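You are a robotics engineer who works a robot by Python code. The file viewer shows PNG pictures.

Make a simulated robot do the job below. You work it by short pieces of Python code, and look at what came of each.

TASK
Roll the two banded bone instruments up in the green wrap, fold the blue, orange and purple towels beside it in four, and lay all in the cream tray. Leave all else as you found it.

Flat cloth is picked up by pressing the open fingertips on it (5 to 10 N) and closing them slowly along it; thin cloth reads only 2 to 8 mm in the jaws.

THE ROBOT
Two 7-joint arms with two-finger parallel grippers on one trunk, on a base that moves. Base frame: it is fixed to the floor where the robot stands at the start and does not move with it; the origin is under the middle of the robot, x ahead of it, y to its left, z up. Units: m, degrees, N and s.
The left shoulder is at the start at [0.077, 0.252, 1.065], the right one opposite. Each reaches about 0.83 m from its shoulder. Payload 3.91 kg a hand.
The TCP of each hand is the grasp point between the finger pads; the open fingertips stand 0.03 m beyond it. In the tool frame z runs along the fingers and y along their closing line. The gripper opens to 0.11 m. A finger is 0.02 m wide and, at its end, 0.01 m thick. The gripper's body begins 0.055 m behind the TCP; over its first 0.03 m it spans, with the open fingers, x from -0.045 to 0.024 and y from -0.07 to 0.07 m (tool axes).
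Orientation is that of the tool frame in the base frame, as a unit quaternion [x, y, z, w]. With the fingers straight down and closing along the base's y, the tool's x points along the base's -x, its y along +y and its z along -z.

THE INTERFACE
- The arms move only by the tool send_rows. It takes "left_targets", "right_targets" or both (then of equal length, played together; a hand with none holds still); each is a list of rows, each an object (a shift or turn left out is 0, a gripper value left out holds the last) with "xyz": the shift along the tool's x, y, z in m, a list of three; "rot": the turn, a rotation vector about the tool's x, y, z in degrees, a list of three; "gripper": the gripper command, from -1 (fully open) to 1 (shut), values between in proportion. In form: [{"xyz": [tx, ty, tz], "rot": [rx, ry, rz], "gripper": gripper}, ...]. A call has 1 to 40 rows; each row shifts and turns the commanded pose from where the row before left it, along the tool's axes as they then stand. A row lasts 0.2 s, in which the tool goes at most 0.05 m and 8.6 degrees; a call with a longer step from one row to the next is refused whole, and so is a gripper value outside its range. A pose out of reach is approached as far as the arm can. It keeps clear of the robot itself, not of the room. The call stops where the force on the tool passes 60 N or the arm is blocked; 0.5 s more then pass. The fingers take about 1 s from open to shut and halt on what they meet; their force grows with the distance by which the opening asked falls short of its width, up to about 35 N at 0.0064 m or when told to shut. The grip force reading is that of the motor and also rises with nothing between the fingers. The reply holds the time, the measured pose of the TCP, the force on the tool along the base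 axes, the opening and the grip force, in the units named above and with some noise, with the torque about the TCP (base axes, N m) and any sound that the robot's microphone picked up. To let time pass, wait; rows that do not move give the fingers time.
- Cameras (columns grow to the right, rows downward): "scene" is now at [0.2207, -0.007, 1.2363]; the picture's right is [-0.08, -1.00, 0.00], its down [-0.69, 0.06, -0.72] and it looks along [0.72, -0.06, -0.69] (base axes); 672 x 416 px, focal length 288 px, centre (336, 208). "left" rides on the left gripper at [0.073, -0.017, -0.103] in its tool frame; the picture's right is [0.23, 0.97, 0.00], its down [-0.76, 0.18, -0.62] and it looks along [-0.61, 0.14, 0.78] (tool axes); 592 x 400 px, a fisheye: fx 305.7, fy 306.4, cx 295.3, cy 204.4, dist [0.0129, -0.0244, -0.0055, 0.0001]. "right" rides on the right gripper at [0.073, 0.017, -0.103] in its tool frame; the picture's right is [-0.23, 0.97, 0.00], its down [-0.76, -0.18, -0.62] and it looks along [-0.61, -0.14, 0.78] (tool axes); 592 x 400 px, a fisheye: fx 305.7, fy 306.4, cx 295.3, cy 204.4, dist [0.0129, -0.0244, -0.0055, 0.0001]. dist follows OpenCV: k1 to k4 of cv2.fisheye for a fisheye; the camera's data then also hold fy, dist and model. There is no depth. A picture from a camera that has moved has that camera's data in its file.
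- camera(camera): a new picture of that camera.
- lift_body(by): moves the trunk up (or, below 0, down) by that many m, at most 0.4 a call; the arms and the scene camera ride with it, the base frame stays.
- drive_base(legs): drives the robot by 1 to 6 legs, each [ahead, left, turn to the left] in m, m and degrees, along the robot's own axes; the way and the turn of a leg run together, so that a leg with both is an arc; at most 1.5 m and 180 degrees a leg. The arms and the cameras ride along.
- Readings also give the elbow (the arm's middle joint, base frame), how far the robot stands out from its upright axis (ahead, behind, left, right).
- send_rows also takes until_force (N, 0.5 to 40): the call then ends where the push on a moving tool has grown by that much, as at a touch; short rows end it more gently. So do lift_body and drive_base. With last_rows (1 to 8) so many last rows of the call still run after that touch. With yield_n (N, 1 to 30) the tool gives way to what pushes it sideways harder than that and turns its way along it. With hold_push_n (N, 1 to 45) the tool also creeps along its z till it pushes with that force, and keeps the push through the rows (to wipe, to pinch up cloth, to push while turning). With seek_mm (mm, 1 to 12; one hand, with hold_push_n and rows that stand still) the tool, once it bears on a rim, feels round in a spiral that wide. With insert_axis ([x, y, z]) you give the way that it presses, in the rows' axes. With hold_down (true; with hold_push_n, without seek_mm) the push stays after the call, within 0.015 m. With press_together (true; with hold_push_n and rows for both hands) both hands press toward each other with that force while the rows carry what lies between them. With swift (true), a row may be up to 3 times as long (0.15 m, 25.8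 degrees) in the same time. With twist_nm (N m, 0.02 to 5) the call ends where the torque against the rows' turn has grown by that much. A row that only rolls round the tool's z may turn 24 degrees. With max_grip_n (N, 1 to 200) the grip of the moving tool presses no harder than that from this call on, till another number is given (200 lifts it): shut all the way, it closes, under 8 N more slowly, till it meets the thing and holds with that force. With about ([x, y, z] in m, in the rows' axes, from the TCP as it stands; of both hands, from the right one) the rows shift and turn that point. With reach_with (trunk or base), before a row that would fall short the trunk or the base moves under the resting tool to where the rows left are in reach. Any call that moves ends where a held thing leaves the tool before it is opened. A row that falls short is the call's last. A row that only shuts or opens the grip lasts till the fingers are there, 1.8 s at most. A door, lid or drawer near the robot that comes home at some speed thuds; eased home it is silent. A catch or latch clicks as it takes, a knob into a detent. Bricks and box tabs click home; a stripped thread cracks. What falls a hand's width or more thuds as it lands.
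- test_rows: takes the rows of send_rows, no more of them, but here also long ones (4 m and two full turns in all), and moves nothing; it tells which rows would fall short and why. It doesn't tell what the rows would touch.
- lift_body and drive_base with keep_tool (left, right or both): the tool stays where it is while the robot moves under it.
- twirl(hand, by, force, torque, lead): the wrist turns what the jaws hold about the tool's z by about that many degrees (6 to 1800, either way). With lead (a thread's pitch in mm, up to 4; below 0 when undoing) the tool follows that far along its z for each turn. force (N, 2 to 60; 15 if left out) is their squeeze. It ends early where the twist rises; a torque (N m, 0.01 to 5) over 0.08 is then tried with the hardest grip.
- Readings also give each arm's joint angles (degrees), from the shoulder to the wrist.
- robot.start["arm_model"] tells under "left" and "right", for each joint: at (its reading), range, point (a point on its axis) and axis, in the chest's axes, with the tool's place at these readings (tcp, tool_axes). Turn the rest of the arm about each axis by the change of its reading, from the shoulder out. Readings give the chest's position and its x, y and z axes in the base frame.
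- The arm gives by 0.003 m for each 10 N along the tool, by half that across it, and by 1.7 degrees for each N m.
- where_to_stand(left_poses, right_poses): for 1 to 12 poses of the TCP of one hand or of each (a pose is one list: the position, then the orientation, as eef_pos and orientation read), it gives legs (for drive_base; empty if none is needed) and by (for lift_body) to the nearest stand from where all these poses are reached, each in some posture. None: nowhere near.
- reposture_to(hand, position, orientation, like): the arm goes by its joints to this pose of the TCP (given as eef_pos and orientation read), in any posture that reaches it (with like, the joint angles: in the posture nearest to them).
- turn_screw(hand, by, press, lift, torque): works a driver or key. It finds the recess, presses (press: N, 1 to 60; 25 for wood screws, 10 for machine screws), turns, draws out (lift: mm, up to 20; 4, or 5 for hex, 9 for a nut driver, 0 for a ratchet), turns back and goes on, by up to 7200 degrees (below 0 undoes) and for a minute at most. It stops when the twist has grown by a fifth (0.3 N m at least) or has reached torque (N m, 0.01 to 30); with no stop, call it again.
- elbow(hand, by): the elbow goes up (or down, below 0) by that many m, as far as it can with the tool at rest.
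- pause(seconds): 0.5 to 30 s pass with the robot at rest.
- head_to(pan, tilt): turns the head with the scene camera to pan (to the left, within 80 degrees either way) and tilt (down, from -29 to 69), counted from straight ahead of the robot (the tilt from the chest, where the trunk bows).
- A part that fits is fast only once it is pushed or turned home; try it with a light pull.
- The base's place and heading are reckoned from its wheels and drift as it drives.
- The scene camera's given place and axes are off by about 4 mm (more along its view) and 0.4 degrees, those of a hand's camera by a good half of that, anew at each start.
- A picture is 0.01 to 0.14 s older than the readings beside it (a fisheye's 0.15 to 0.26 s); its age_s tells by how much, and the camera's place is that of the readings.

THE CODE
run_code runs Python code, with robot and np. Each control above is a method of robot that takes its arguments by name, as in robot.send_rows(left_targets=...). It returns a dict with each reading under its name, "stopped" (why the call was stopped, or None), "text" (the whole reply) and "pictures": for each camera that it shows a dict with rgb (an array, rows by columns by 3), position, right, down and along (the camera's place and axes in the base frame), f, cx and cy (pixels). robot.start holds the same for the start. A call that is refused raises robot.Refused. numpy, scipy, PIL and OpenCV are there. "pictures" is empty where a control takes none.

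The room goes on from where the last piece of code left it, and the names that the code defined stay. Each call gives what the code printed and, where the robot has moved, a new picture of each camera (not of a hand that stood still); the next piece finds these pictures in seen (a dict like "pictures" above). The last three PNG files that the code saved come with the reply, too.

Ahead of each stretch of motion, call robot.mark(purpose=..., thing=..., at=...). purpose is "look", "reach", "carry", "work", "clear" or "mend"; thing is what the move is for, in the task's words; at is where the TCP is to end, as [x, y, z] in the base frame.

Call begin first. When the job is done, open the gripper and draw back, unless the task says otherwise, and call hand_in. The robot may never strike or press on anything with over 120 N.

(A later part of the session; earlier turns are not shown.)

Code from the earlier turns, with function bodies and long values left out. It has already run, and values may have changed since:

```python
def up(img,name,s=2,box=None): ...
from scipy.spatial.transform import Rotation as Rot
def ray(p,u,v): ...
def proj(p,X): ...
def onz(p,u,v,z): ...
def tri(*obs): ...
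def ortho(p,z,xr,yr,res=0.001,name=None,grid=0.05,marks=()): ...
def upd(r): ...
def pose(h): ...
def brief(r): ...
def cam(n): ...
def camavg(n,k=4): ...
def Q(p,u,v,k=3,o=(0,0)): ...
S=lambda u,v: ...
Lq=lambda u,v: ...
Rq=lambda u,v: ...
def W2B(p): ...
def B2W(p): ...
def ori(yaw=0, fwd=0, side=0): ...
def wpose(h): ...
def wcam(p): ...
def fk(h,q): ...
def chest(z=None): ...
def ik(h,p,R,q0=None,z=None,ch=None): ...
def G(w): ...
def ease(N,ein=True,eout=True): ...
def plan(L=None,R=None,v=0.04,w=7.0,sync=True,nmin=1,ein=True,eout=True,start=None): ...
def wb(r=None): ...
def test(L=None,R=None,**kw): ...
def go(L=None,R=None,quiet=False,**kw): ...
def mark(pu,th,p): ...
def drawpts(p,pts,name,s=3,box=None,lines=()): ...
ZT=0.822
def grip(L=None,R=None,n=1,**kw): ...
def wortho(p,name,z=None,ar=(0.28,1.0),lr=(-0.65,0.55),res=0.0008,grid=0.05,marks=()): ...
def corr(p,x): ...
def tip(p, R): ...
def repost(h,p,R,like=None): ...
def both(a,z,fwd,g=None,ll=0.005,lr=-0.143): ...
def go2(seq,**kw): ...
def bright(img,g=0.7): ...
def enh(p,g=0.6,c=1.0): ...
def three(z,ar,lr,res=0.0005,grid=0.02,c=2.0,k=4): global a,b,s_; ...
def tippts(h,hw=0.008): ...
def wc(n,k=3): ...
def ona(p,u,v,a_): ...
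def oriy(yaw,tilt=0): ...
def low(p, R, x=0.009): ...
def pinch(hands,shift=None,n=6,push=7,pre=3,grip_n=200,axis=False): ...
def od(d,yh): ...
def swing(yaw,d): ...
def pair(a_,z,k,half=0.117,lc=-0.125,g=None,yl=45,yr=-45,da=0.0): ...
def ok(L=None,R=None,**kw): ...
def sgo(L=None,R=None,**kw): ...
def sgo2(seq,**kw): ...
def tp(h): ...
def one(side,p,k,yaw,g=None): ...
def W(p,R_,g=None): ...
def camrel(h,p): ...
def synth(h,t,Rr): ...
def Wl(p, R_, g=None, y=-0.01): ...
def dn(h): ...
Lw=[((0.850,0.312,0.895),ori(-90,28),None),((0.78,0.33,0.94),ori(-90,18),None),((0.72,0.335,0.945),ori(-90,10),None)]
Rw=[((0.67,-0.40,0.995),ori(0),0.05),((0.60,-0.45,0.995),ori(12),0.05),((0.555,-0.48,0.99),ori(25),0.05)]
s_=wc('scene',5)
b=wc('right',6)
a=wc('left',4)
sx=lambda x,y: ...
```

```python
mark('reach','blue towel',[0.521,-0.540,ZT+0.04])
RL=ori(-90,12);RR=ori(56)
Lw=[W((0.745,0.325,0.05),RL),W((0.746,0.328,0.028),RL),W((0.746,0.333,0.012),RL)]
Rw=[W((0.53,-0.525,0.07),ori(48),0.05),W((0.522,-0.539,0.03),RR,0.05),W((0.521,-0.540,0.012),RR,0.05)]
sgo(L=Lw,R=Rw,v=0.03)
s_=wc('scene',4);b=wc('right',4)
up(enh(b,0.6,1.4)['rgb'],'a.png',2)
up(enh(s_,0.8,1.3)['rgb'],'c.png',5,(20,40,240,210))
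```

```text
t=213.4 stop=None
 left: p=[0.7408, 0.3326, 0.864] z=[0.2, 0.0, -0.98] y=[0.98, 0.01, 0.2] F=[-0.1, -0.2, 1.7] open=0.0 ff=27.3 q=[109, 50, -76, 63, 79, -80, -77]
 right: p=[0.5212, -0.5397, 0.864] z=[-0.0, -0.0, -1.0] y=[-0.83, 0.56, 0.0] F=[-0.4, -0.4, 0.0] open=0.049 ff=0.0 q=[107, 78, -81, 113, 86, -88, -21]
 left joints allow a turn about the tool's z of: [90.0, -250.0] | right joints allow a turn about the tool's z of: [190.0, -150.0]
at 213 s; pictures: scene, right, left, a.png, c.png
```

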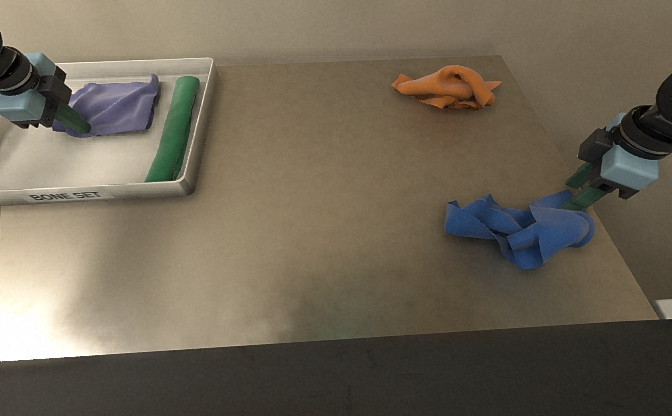

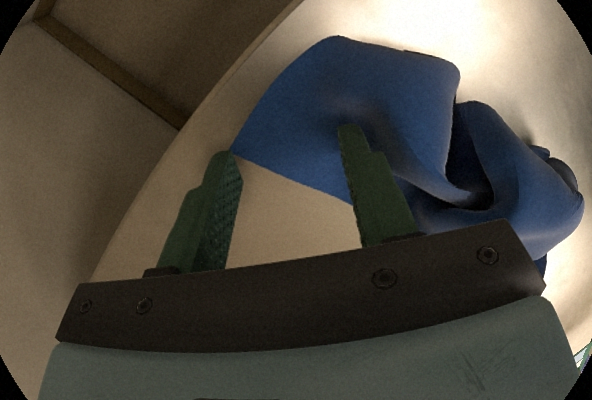

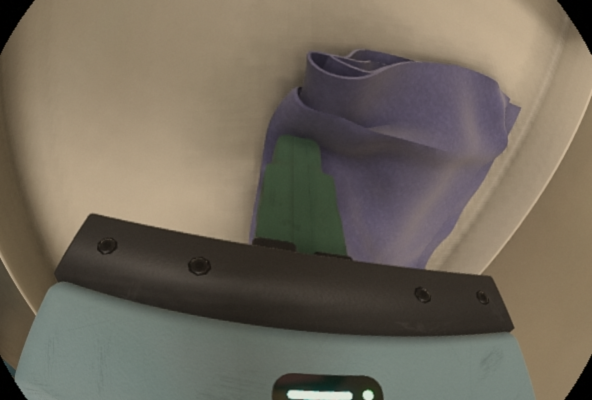

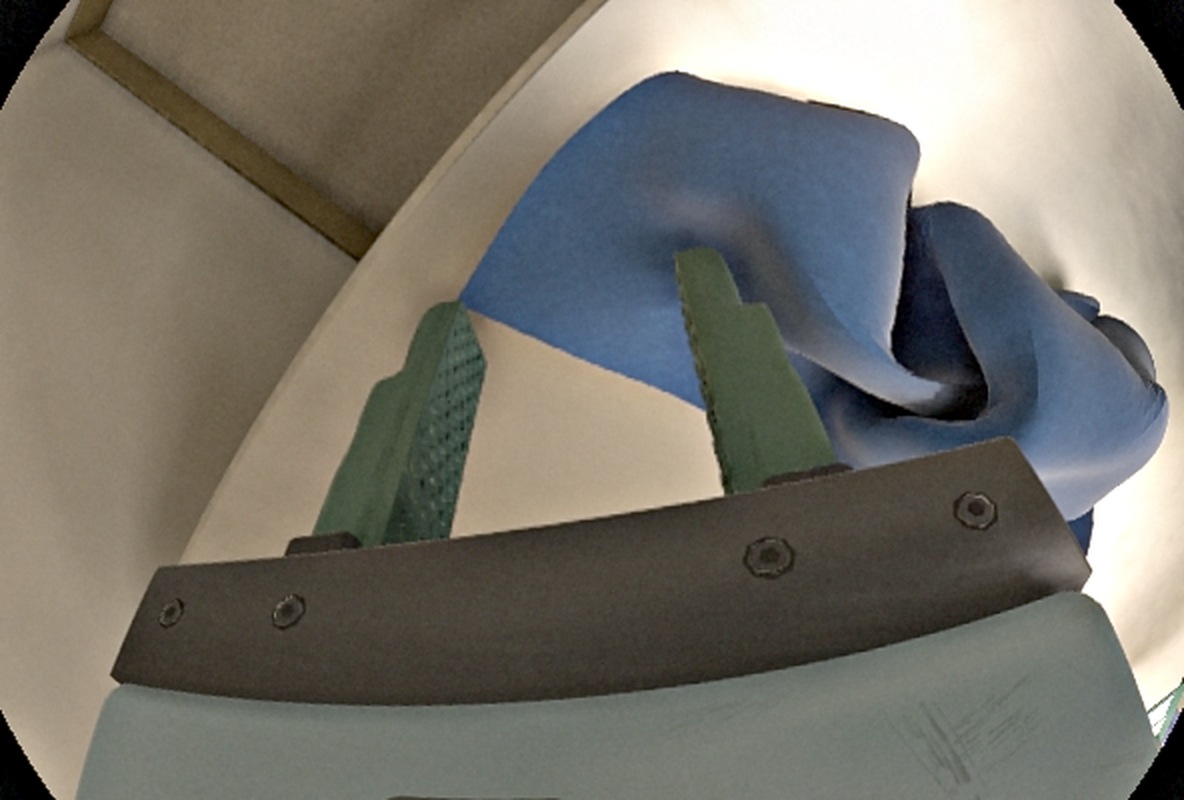

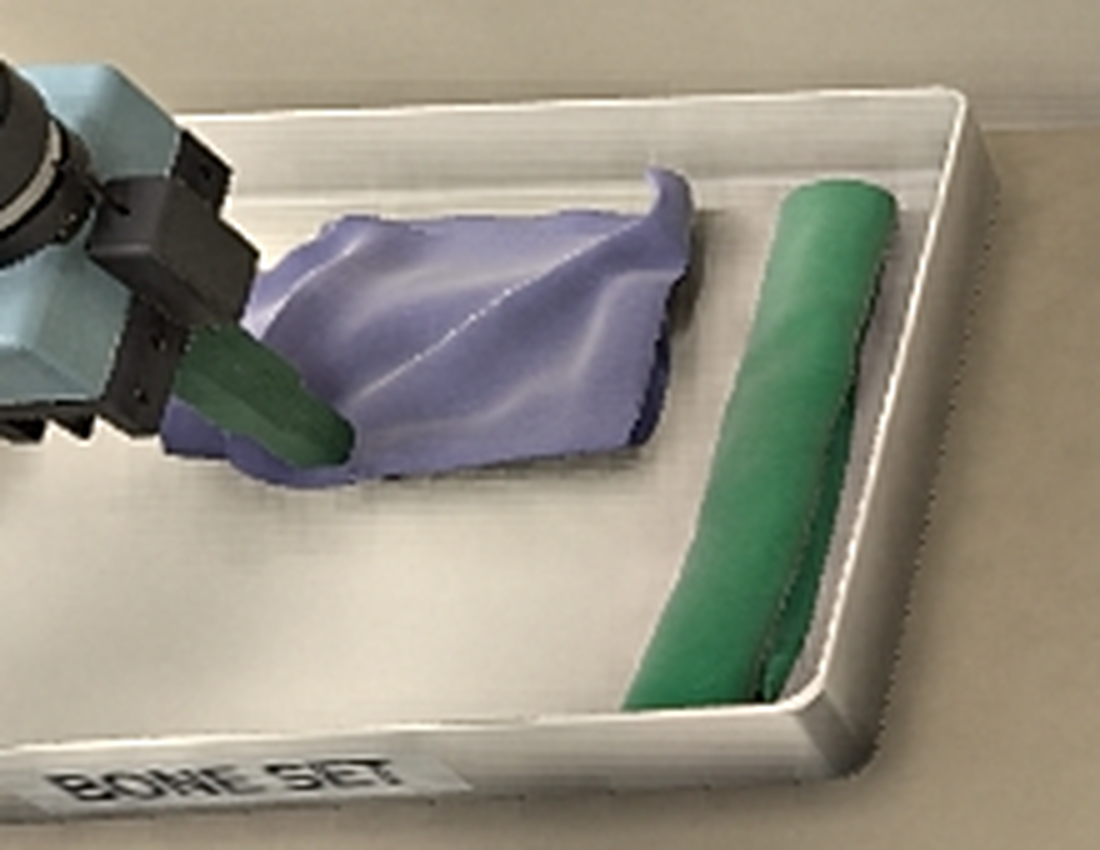

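```python
up(enh(s_,0.6,1.6)['rgb'],'c.png',10,(520,150,630,250))
for z in (0.002,0.008,0.015): print(onz(b,463/2,303/2,ZT+z).round(4))
p,R_=wpose('right')
pts=[p+R_.apply([x,y,0.03]) for y in(-0.025,-0.035,0.025,0.035) for x in(-0.01,0.01)]
wortho(enh(b,0.6,2),'b.png',z=ZT+0.006,ar=(0.44,0.6),lr=(-0.62,-0.44),res=0.0002,grid=0.02,marks=pts)
wortho(enh(s_,0.6,2),'a.png',z=ZT+0.006,ar=(0.44,0.6),lr=(-0.62,-0.44),res=0.0002,grid=0.02,marks=pts)
```

```text
[ 0.5442 -0.5602  0.824 ]
[ 0.5409 -0.5613  0.83  ]
[ 0.537  -0.5627  0.837 ]
at 213 s; pictures: c.png, b.png, a.png
```

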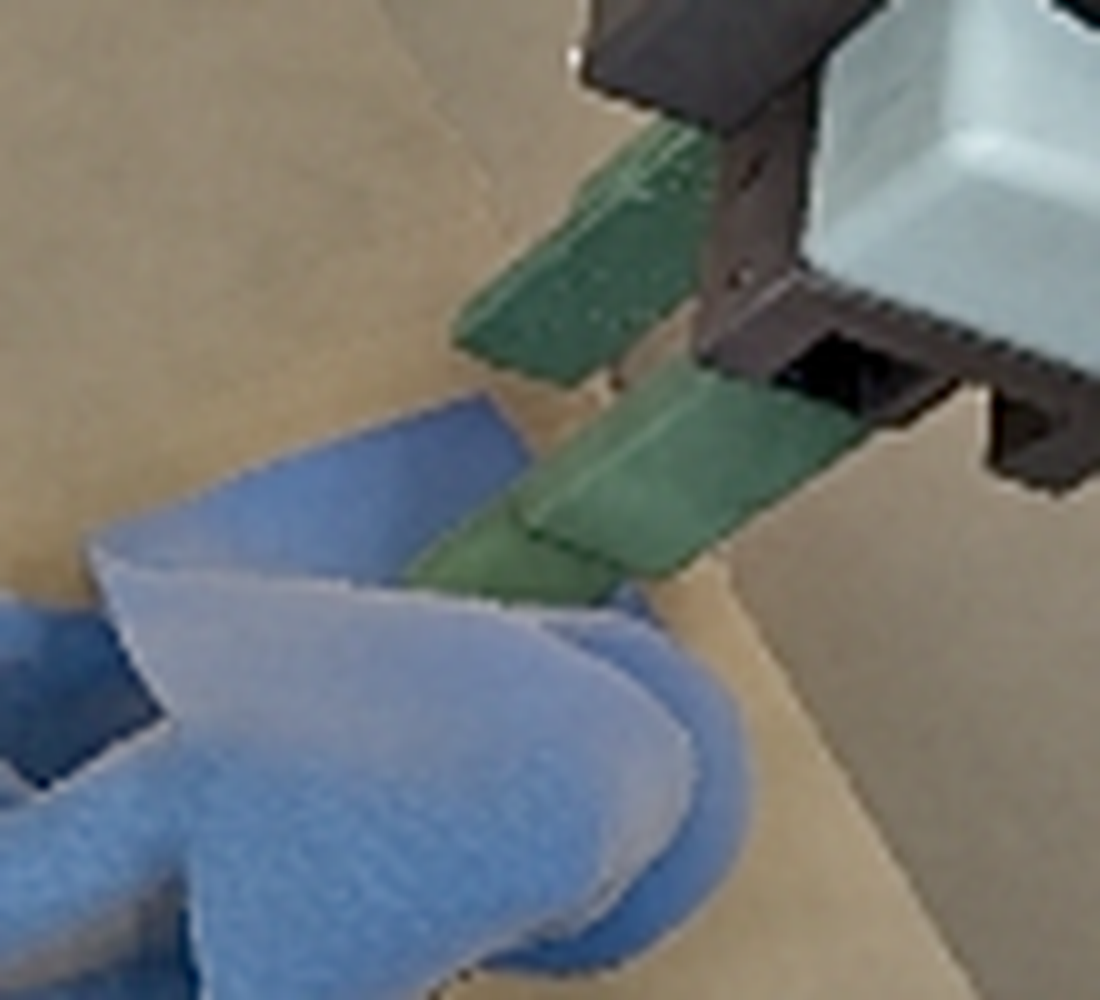

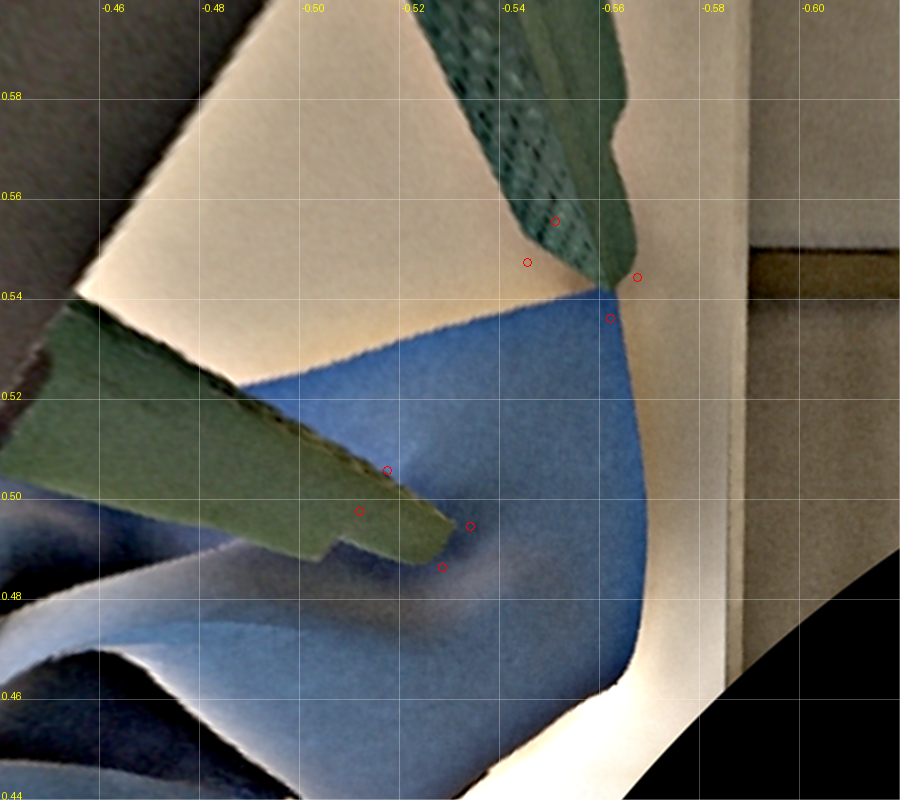

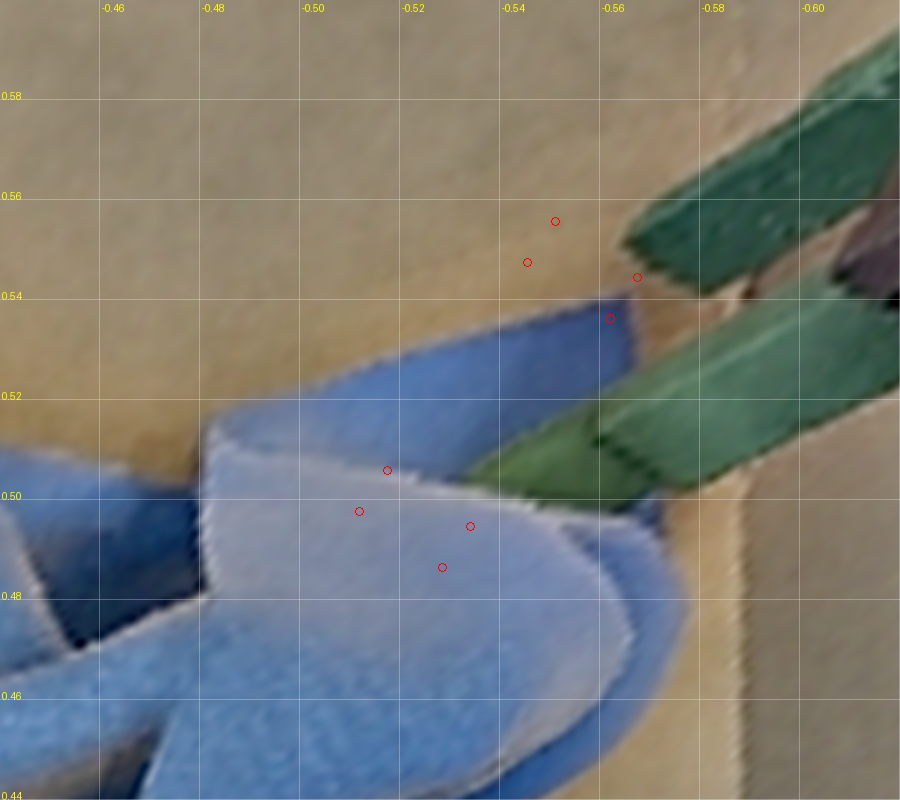

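```python
mark('reach','blue towel',[0.512,-0.542,ZT+0.03])
go(R=[W((0.511,-0.542,0.008),ori(56))],quiet=True)
pinch(['right'],n=10,push=8)
b=wc('right',4)
up(enh(b,0.6,1.4)['rgb'],'a.png',2)
```

```text
t=219.7 stop=None
 left: p=[0.7404, 0.3327, 0.8639] z=[0.2, 0.0, -0.98] y=[0.98, 0.01, 0.2] F=[0.1, -0.4, 1.8] open=0.0 ff=27.6 q=[109, 51, -76, 63, 79, -80, -77]
 right: p=[0.5112, -0.5408, 0.8522] z=[0.01, 0.0, -1.0] y=[-0.83, 0.56, -0.0] F=[0.4, -0.8, 8.6] open=0.0019 ff=35.2 q=[105, 79, -81, 115, 85, -85, -21]
 right joints allow a turn about the tool's z of: [190.0, -150.0]
at 220 s; pictures: scene, right, a.png
```

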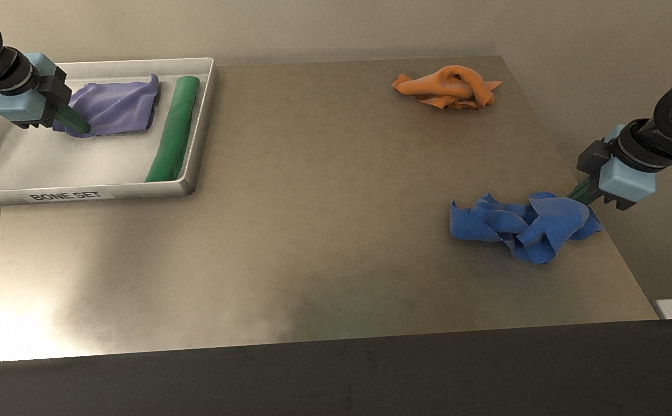

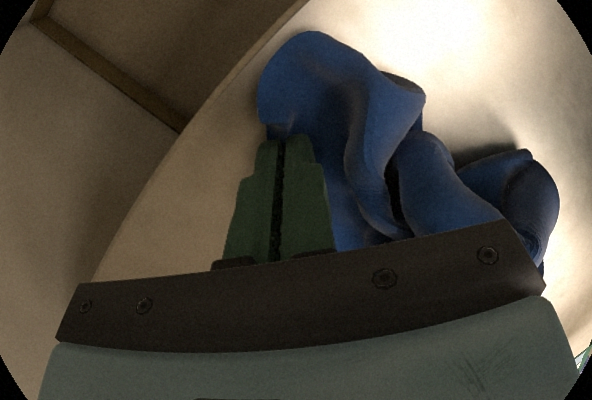

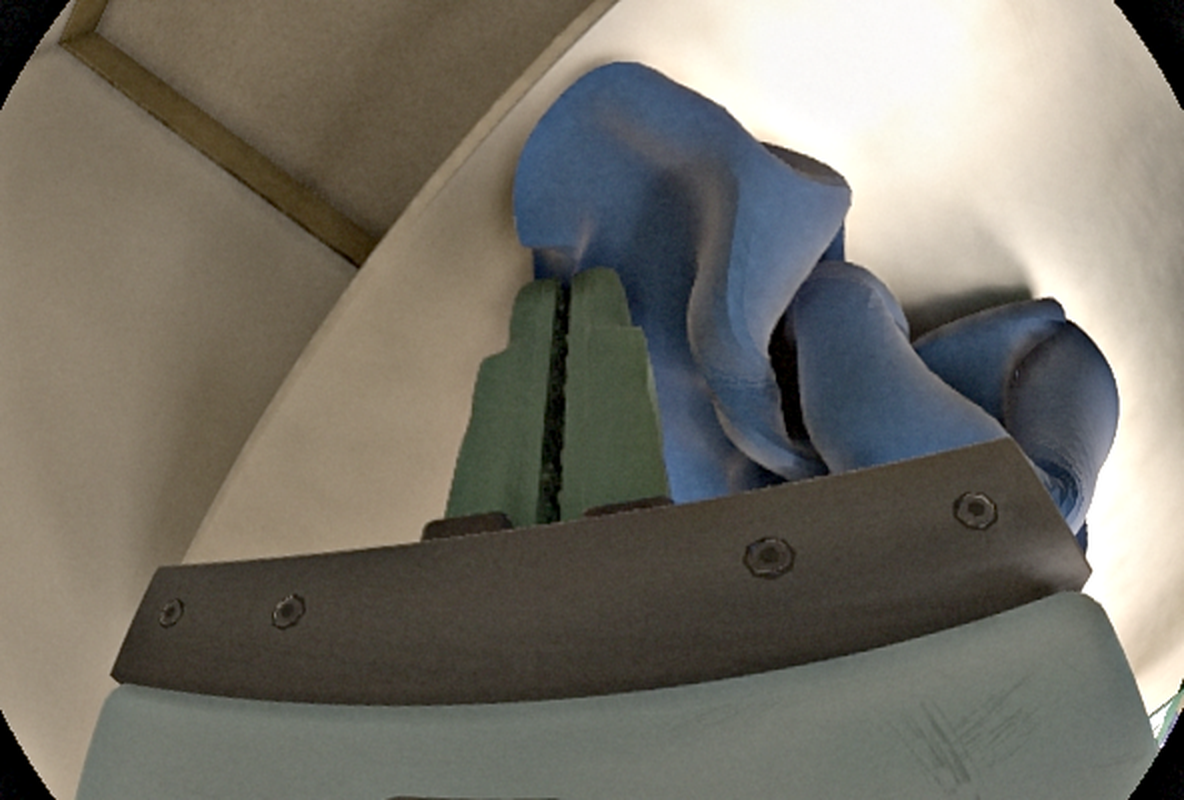

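```python
mark('work','blue towel',[0.60,-0.24,ZT+0.42])
Rw=[W((0.513,-0.535,0.04),ori(56)),W((0.53,-0.48,0.17),ori(40)),one('R',(0.58,-0.36,0.32),0.5,10),one('R',(0.63,-0.24,0.40),0.9,-20)]
Lw=[W((0.742,0.333,0.05),ori(-90,12)),W((0.70,0.30,0.11),ori(-90,8,-8),0.02),W((0.62,0.18,0.13),ori(-85,5,-25),0.04),W((0.57,0.05,0.13),ori(-80,5,-40),0.05)]
sgo(L=Lw,R=Rw,v=0.035)
s_=wc('scene',4);b=wc('right',4);a=wc('left',4)
up(enh(s_,0.7,1.4)['rgb'],'a.png',2)
up(enh(a,0.6,1.4)['rgb'],'b.png',2)
up(enh(b,0.6,1.4)['rgb'],'c.png',2)
```

```text
t=224.0 stop=None
 left: p=[0.5656, 0.0696, 0.975] z=[0.09, -0.64, -0.76] y=[0.98, 0.19, -0.04] F=[0.5, -0.4, -0.4] open=0.0497 ff=0.1 q=[104, 61, -64, 116, 108, -68, -27]
 right: p=[0.616, -0.2526, 1.2398] z=[0.55, 0.38, -0.74] y=[0.17, 0.82, 0.55] F=[0.2, -1.1, -0.8] open=0.0019 ff=34.8 q=[144, 38, -68, 99, 94, -86, 86]
 left joints allow a turn about the tool's z of: [140.0, -200.0] | right joints allow a turn about the tool's z of: [80.0, -250.0]
at 227 s; pictures: scene, right, left, a.png, b.png, c.png
```

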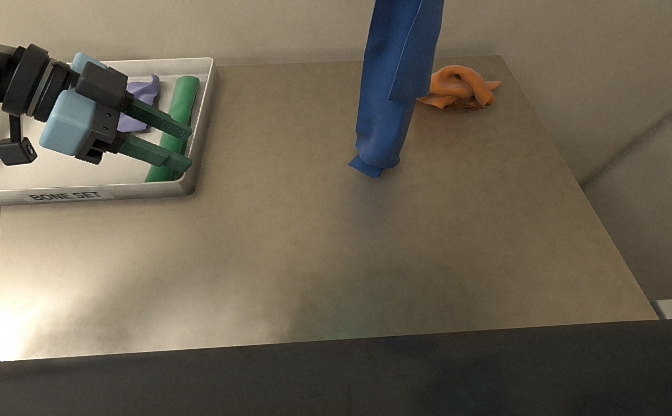

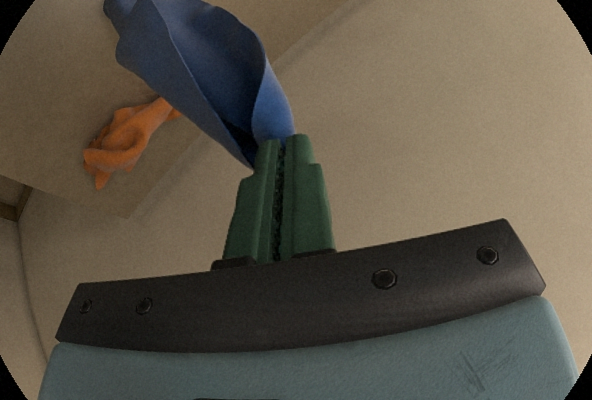

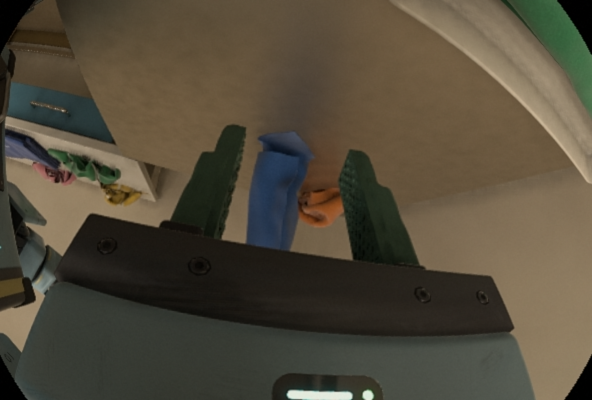

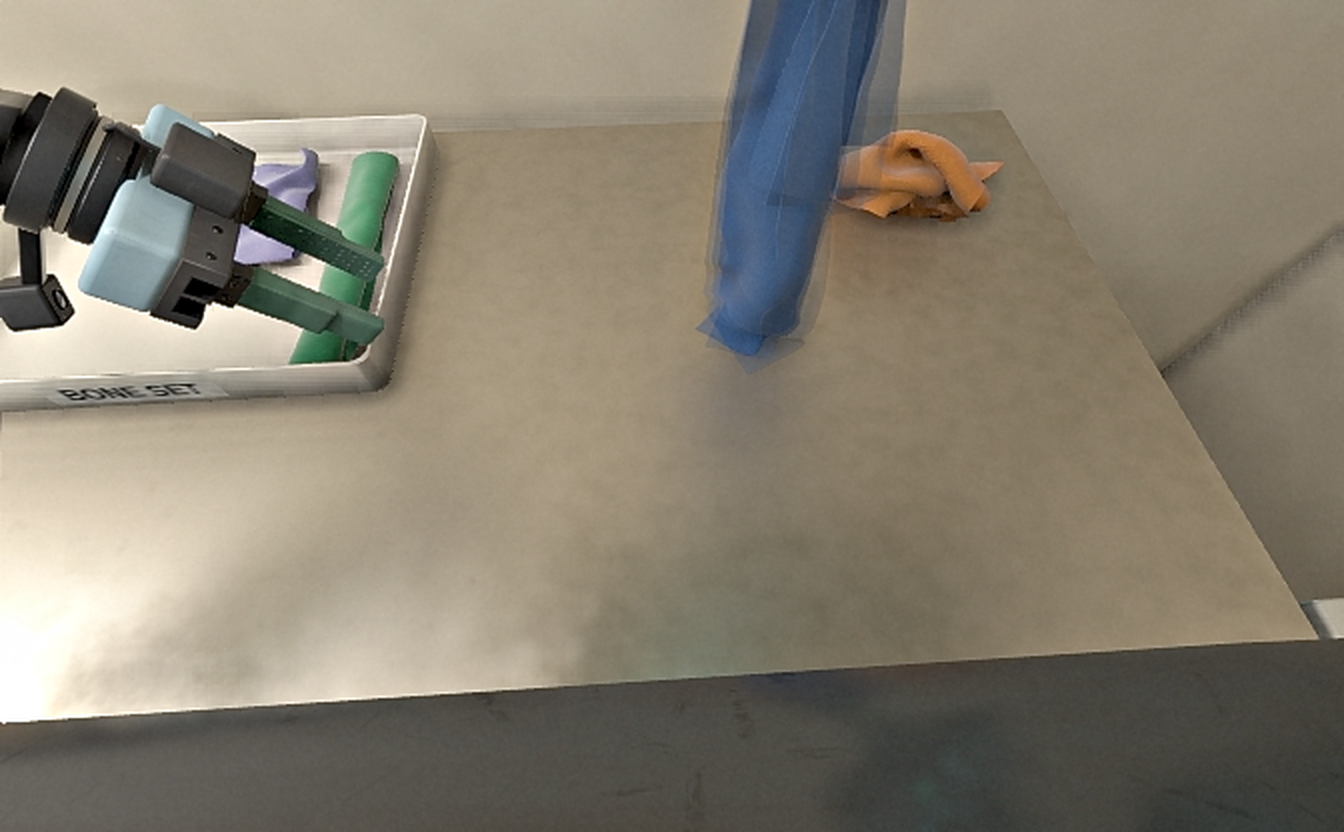

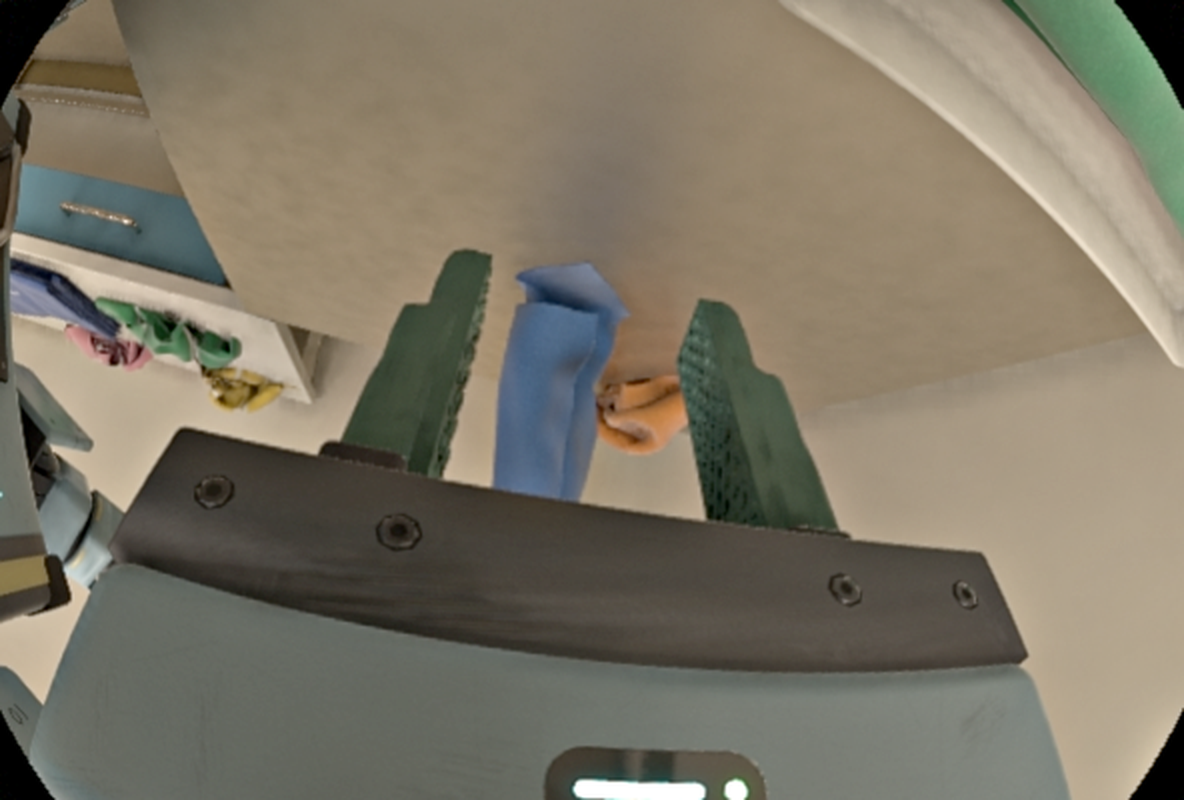

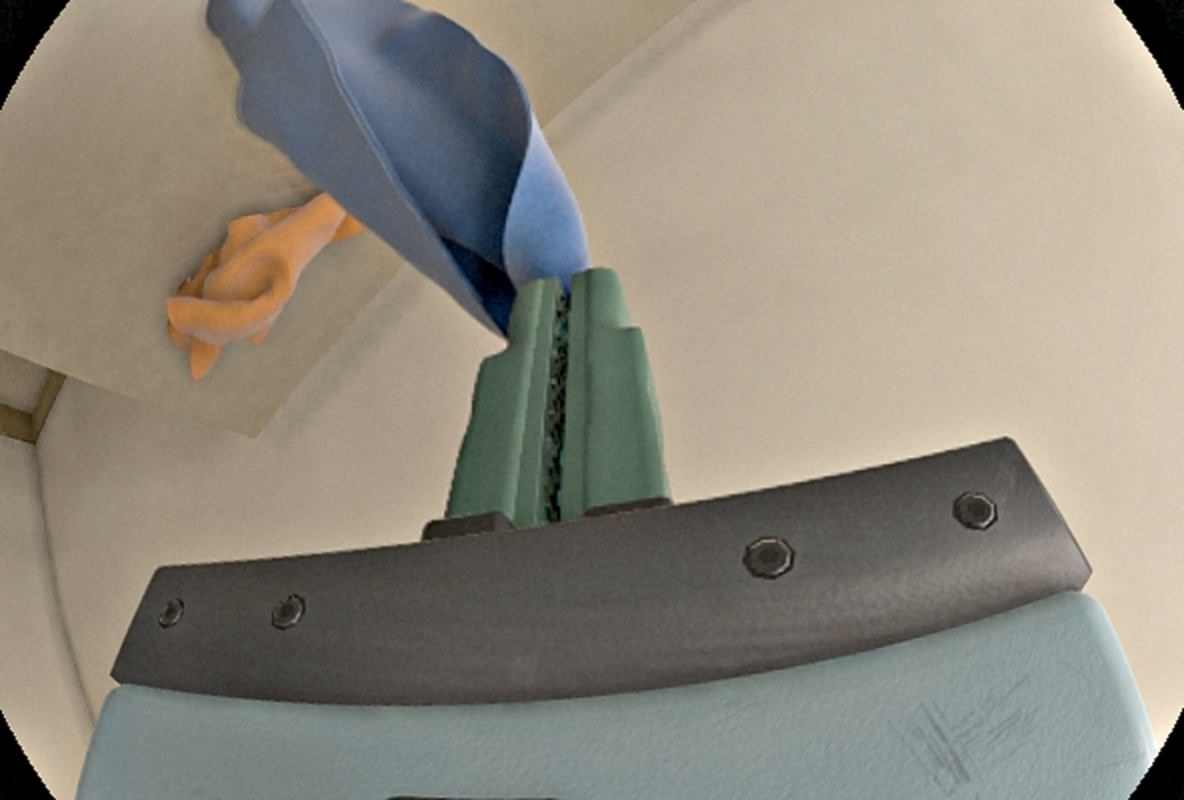

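```python
s_=wc('scene',6);b=wc('right',4);a=wc('left',4)
up(enh(s_,0.55,2.0)['rgb'],'a.png',5.5,(320,0,480,200))
up(enh(a,0.5,2.0)['rgb'],'b.png',7,(220,110,350,260))
up(enh(b,0.5,1.8)['rgb'],'c.png',5,(80,0,330,190))
```

```text
at 227 s; pictures: a.png, b.png, c.png
```

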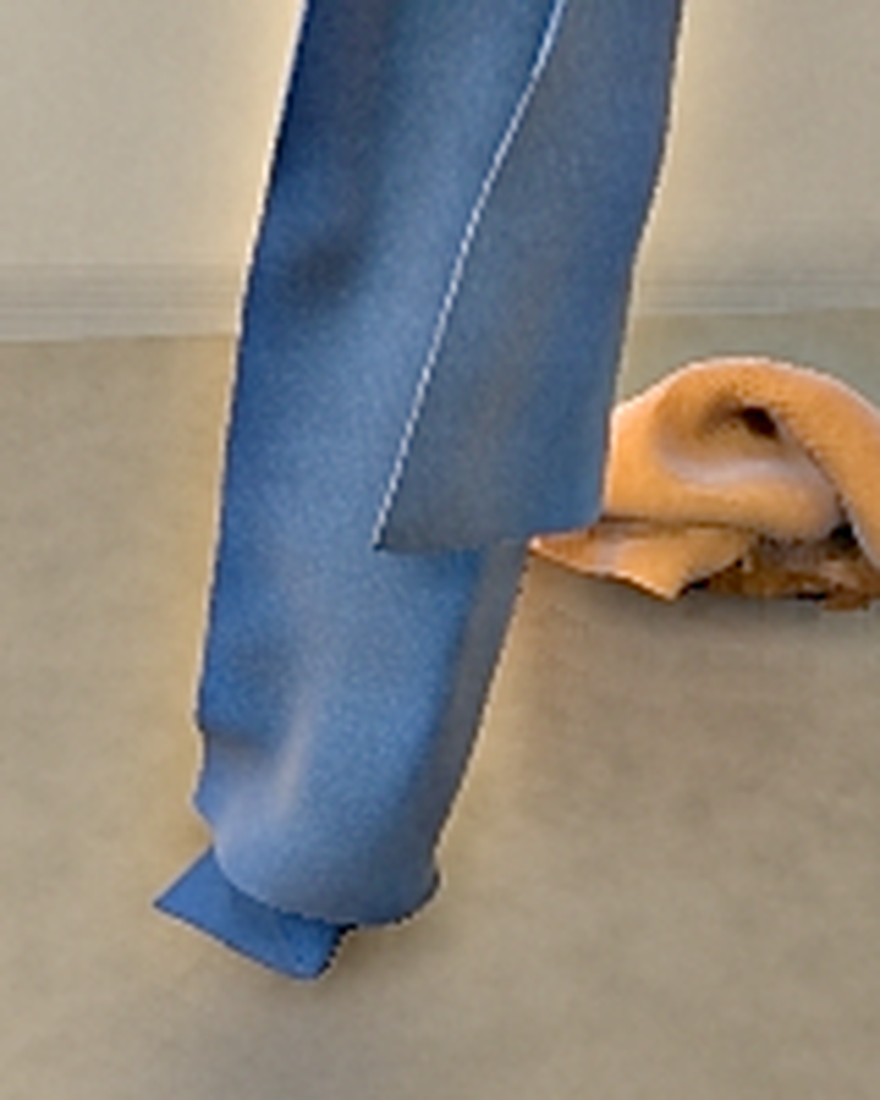

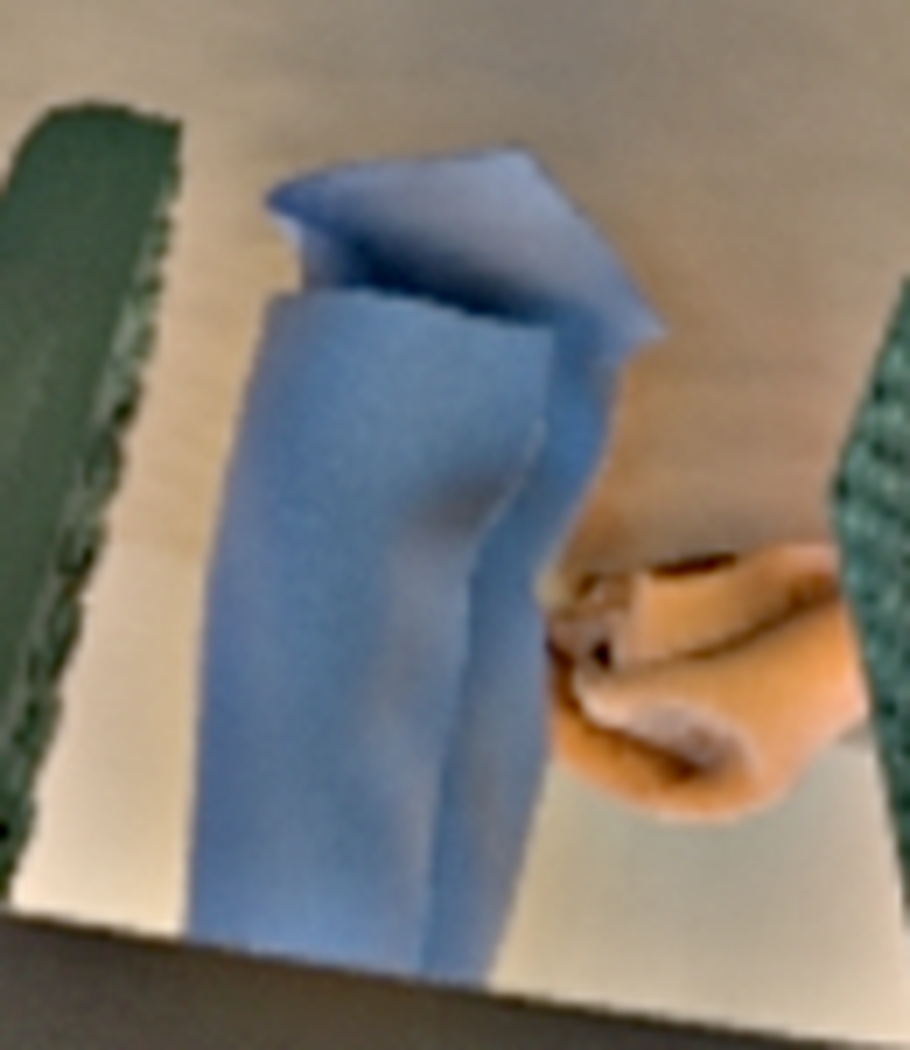

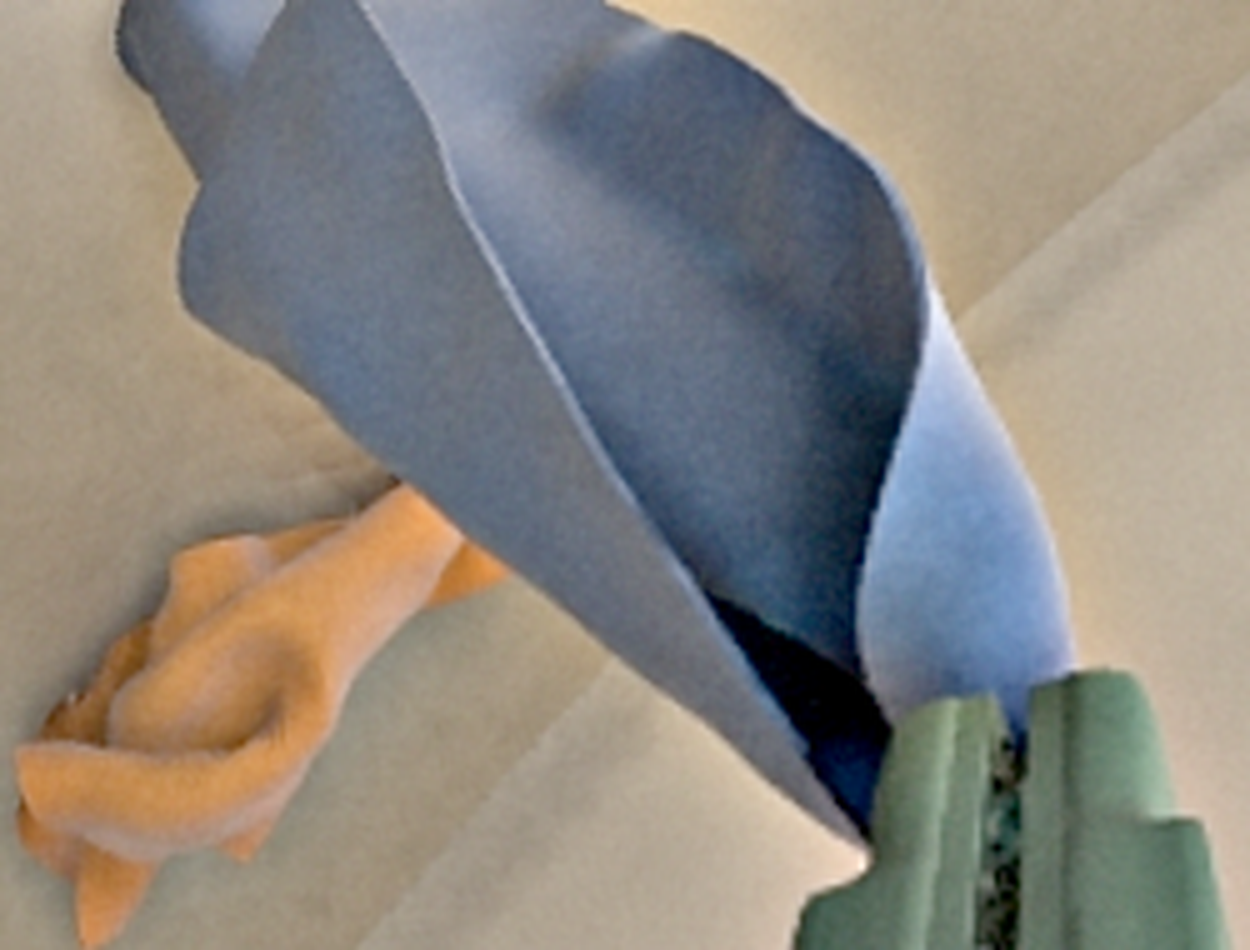

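```python
sx=lambda x,y:(320+x/5.5,y/5.5); ax=lambda x,y:(220+x/7,110+y/7); bx=lambda x,y:(80+x/5,y/5)
A_=tp('right');print('A',A_.round(3))
C_=tri((s_,*sx(155,905)),(a,*ax(520,148)));print('C',C_,np.linalg.norm(C_[0]-A_))
D_=tri((s_,*sx(197,800)),(a,*ax(553,330)));print('D',D_,np.linalg.norm(D_[0]-A_))
for z in (0.10,0.12,0.14,0.16,0.18,0.2):
    P=onz(s_,*sx(377,547),ZT+z);print(z,P.round(3),round(np.linalg.norm(P-A_),3),(proj(b,P[None])[0]).round(0),(proj(a,P[None])[0]).round(0))
print('flap bend',tri((s_,*sx(600,520)),(b,*bx(185,260))))
# edge A-B: intersect the right camera's edge rays with the scene camera's edge curve
E_s=[sx(*q) for q in[(377,547),(405,450),(440,330),(468,235),(490,170),(530,80),(562,0)]]
E_b=[bx(*q) for q in[(362,0),(395,60),(430,115),(455,190),(520,310),(600,450),(700,600),(805,745)]]
from scipy.interpolate import interp1d
fs=interp1d(np.linspace(0,1,len(E_s)),np.array(E_s).T);ts=np.linspace(0,1,200)
for q in E_b[:5]:
    best=min((tri((s_,*fs(t)),(b,*q)) for t in ts),key=lambda r:r[1][0]);print(q,best)
for sd in(-70,-80,-90):
  for yw in (0,15,30):
    R_=Rot.from_euler('z',yw,degrees=True)*ori(-90,0,sd)
    print(sd,yw,ik('left',tip([0.59,-0.24,ZT+0.15],R_),R_))
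```

```text
A [ 0.633 -0.241  1.218]
C (array([ 0.6285, -0.1829,  0.8213]), [0.0019, 0.0019]) 0.4005835584083521
D (array([ 0.6477, -0.1974,  0.8507]), [0.0014, 0.0014]) 0.36981091482142536
0.1 [ 0.68  -0.251  0.922] 0.299 [153.  44.] [296. 215.]
0.12 [ 0.655 -0.244  0.942] 0.277 [150.  32.] [280. 223.]
0.14 [ 0.631 -0.237  0.962] 0.256 [146.  19.] [263. 232.]
0.16 [ 0.607 -0.229  0.982] 0.237 [141.   4.] [245. 242.]
0.18 [ 0.583 -0.222  1.002] 0.222 [136. -13.] [226. 253.]
0.2 [ 0.559 -0.215  1.022] 0.211 [131. -33.] [206. 263.]
flap bend (array([ 0.6241, -0.2863,  0.976 ]), [0.0056, 0.0056])
(152.4, 0.0) (array([ 0.576 , -0.2269,  1.089 ]), [0.0, 0.0])
(159.0, 12.0) (array([ 0.5764, -0.2318,  1.1143]), [0.0007, 0.0007])
(166.0, 23.0) (array([ 0.5862, -0.2343,  1.1117]), [0.0018, 0.0018])
(171.0, 38.0) (array([ 0.5995, -0.2389,  1.1066]), [0.002, 0.002])
(184.0, 62.0) (array([ 0.6271, -0.2463,  1.0946]), [0.0041, 0.0041])
-70 0 (array([101.,  25., -72.,  99., 105., -37., -32.]), 0.0, array([0.46, 0.24, 0.99]))
-70 15 (array([ 98.,  26., -71., 110.,  65., -35.,   8.]), 0.0, array([0.46, 0.25, 0.98]))
-70 30 (array([ 97.,  23., -72., 118.,  34., -47.,  41.]), 0.0, array([0.46, 0.24, 0.97]))
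-80 0 (array([ 92.,  24., -67.,  99., 111., -33., -45.]), 0.0, array([0.45, 0.24, 0.95]))
-80 15 (array([ 88.,  25., -65., 111.,  64., -28.,   1.]), 0.0, array([0.43, 0.25, 0.93]))
-80 30 (array([ 81.,  21., -63., 119.,  25., -41.,  32.]), 0.0, array([0.42, 0.23, 0.89]))
-90 0 (array([ 84.,  23., -61.,  97., 121., -31., -61.]), 0.0, array([0.43, 0.23, 0.91]))
-90 15 (array([ 79.,  24., -61., 109.,  71., -19., -14.]), 0.0, array([0.41, 0.24, 0.89]))
-90 30 (array([ 61.,  12., -47., 117.,  30., -36.,   6.]), 0.0, array([0.35, 0.18, 0.81]))
at 227 s; pictures: none, as the robot has not moved
```

```python
mark('reach','blue towel',[0.58,-0.11,ZT+0.195])
Rg=Rot.from_euler('z',8,degrees=True)*ori(-90,0,-72)
sgo(L=[W((0.572,-0.05,0.165),Rot.from_euler('z',8,degrees=True)*ori(-90,0,-58),0.045),W((0.578,-0.135,0.195),Rg,0.04)])
s_=wc('scene',6);b=wc('right',4);a=wc('left',5)
up(enh(s_,0.55,2.0)['rgb'],'a.png',4.5,(220,0,480,200))
up(enh(a,0.55,1.8)['rgb'],'b.png',2.4)
```

```text
t=229.5 stop=None
 left: p=[0.5743, -0.1062, 1.0262] z=[0.13, -0.94, -0.3] y=[0.99, 0.13, -0.0] F=[0.9, -1.0, -0.8] open=0.0415 ff=0.1 q=[98, 43, -63, 116, 102, -37, -22]
 right: p=[0.6159, -0.2525, 1.24] z=[0.55, 0.38, -0.74] y=[0.17, 0.82, 0.55] F=[0.3, -1.3, -0.6] open=0.0019 ff=35.1 q=[144, 38, -68, 99, 94, -86, 86]
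 left joints allow a turn about the tool's z of: [150.0, -240.0]
at 229 s; pictures: scene, left, a.png, b.png
```

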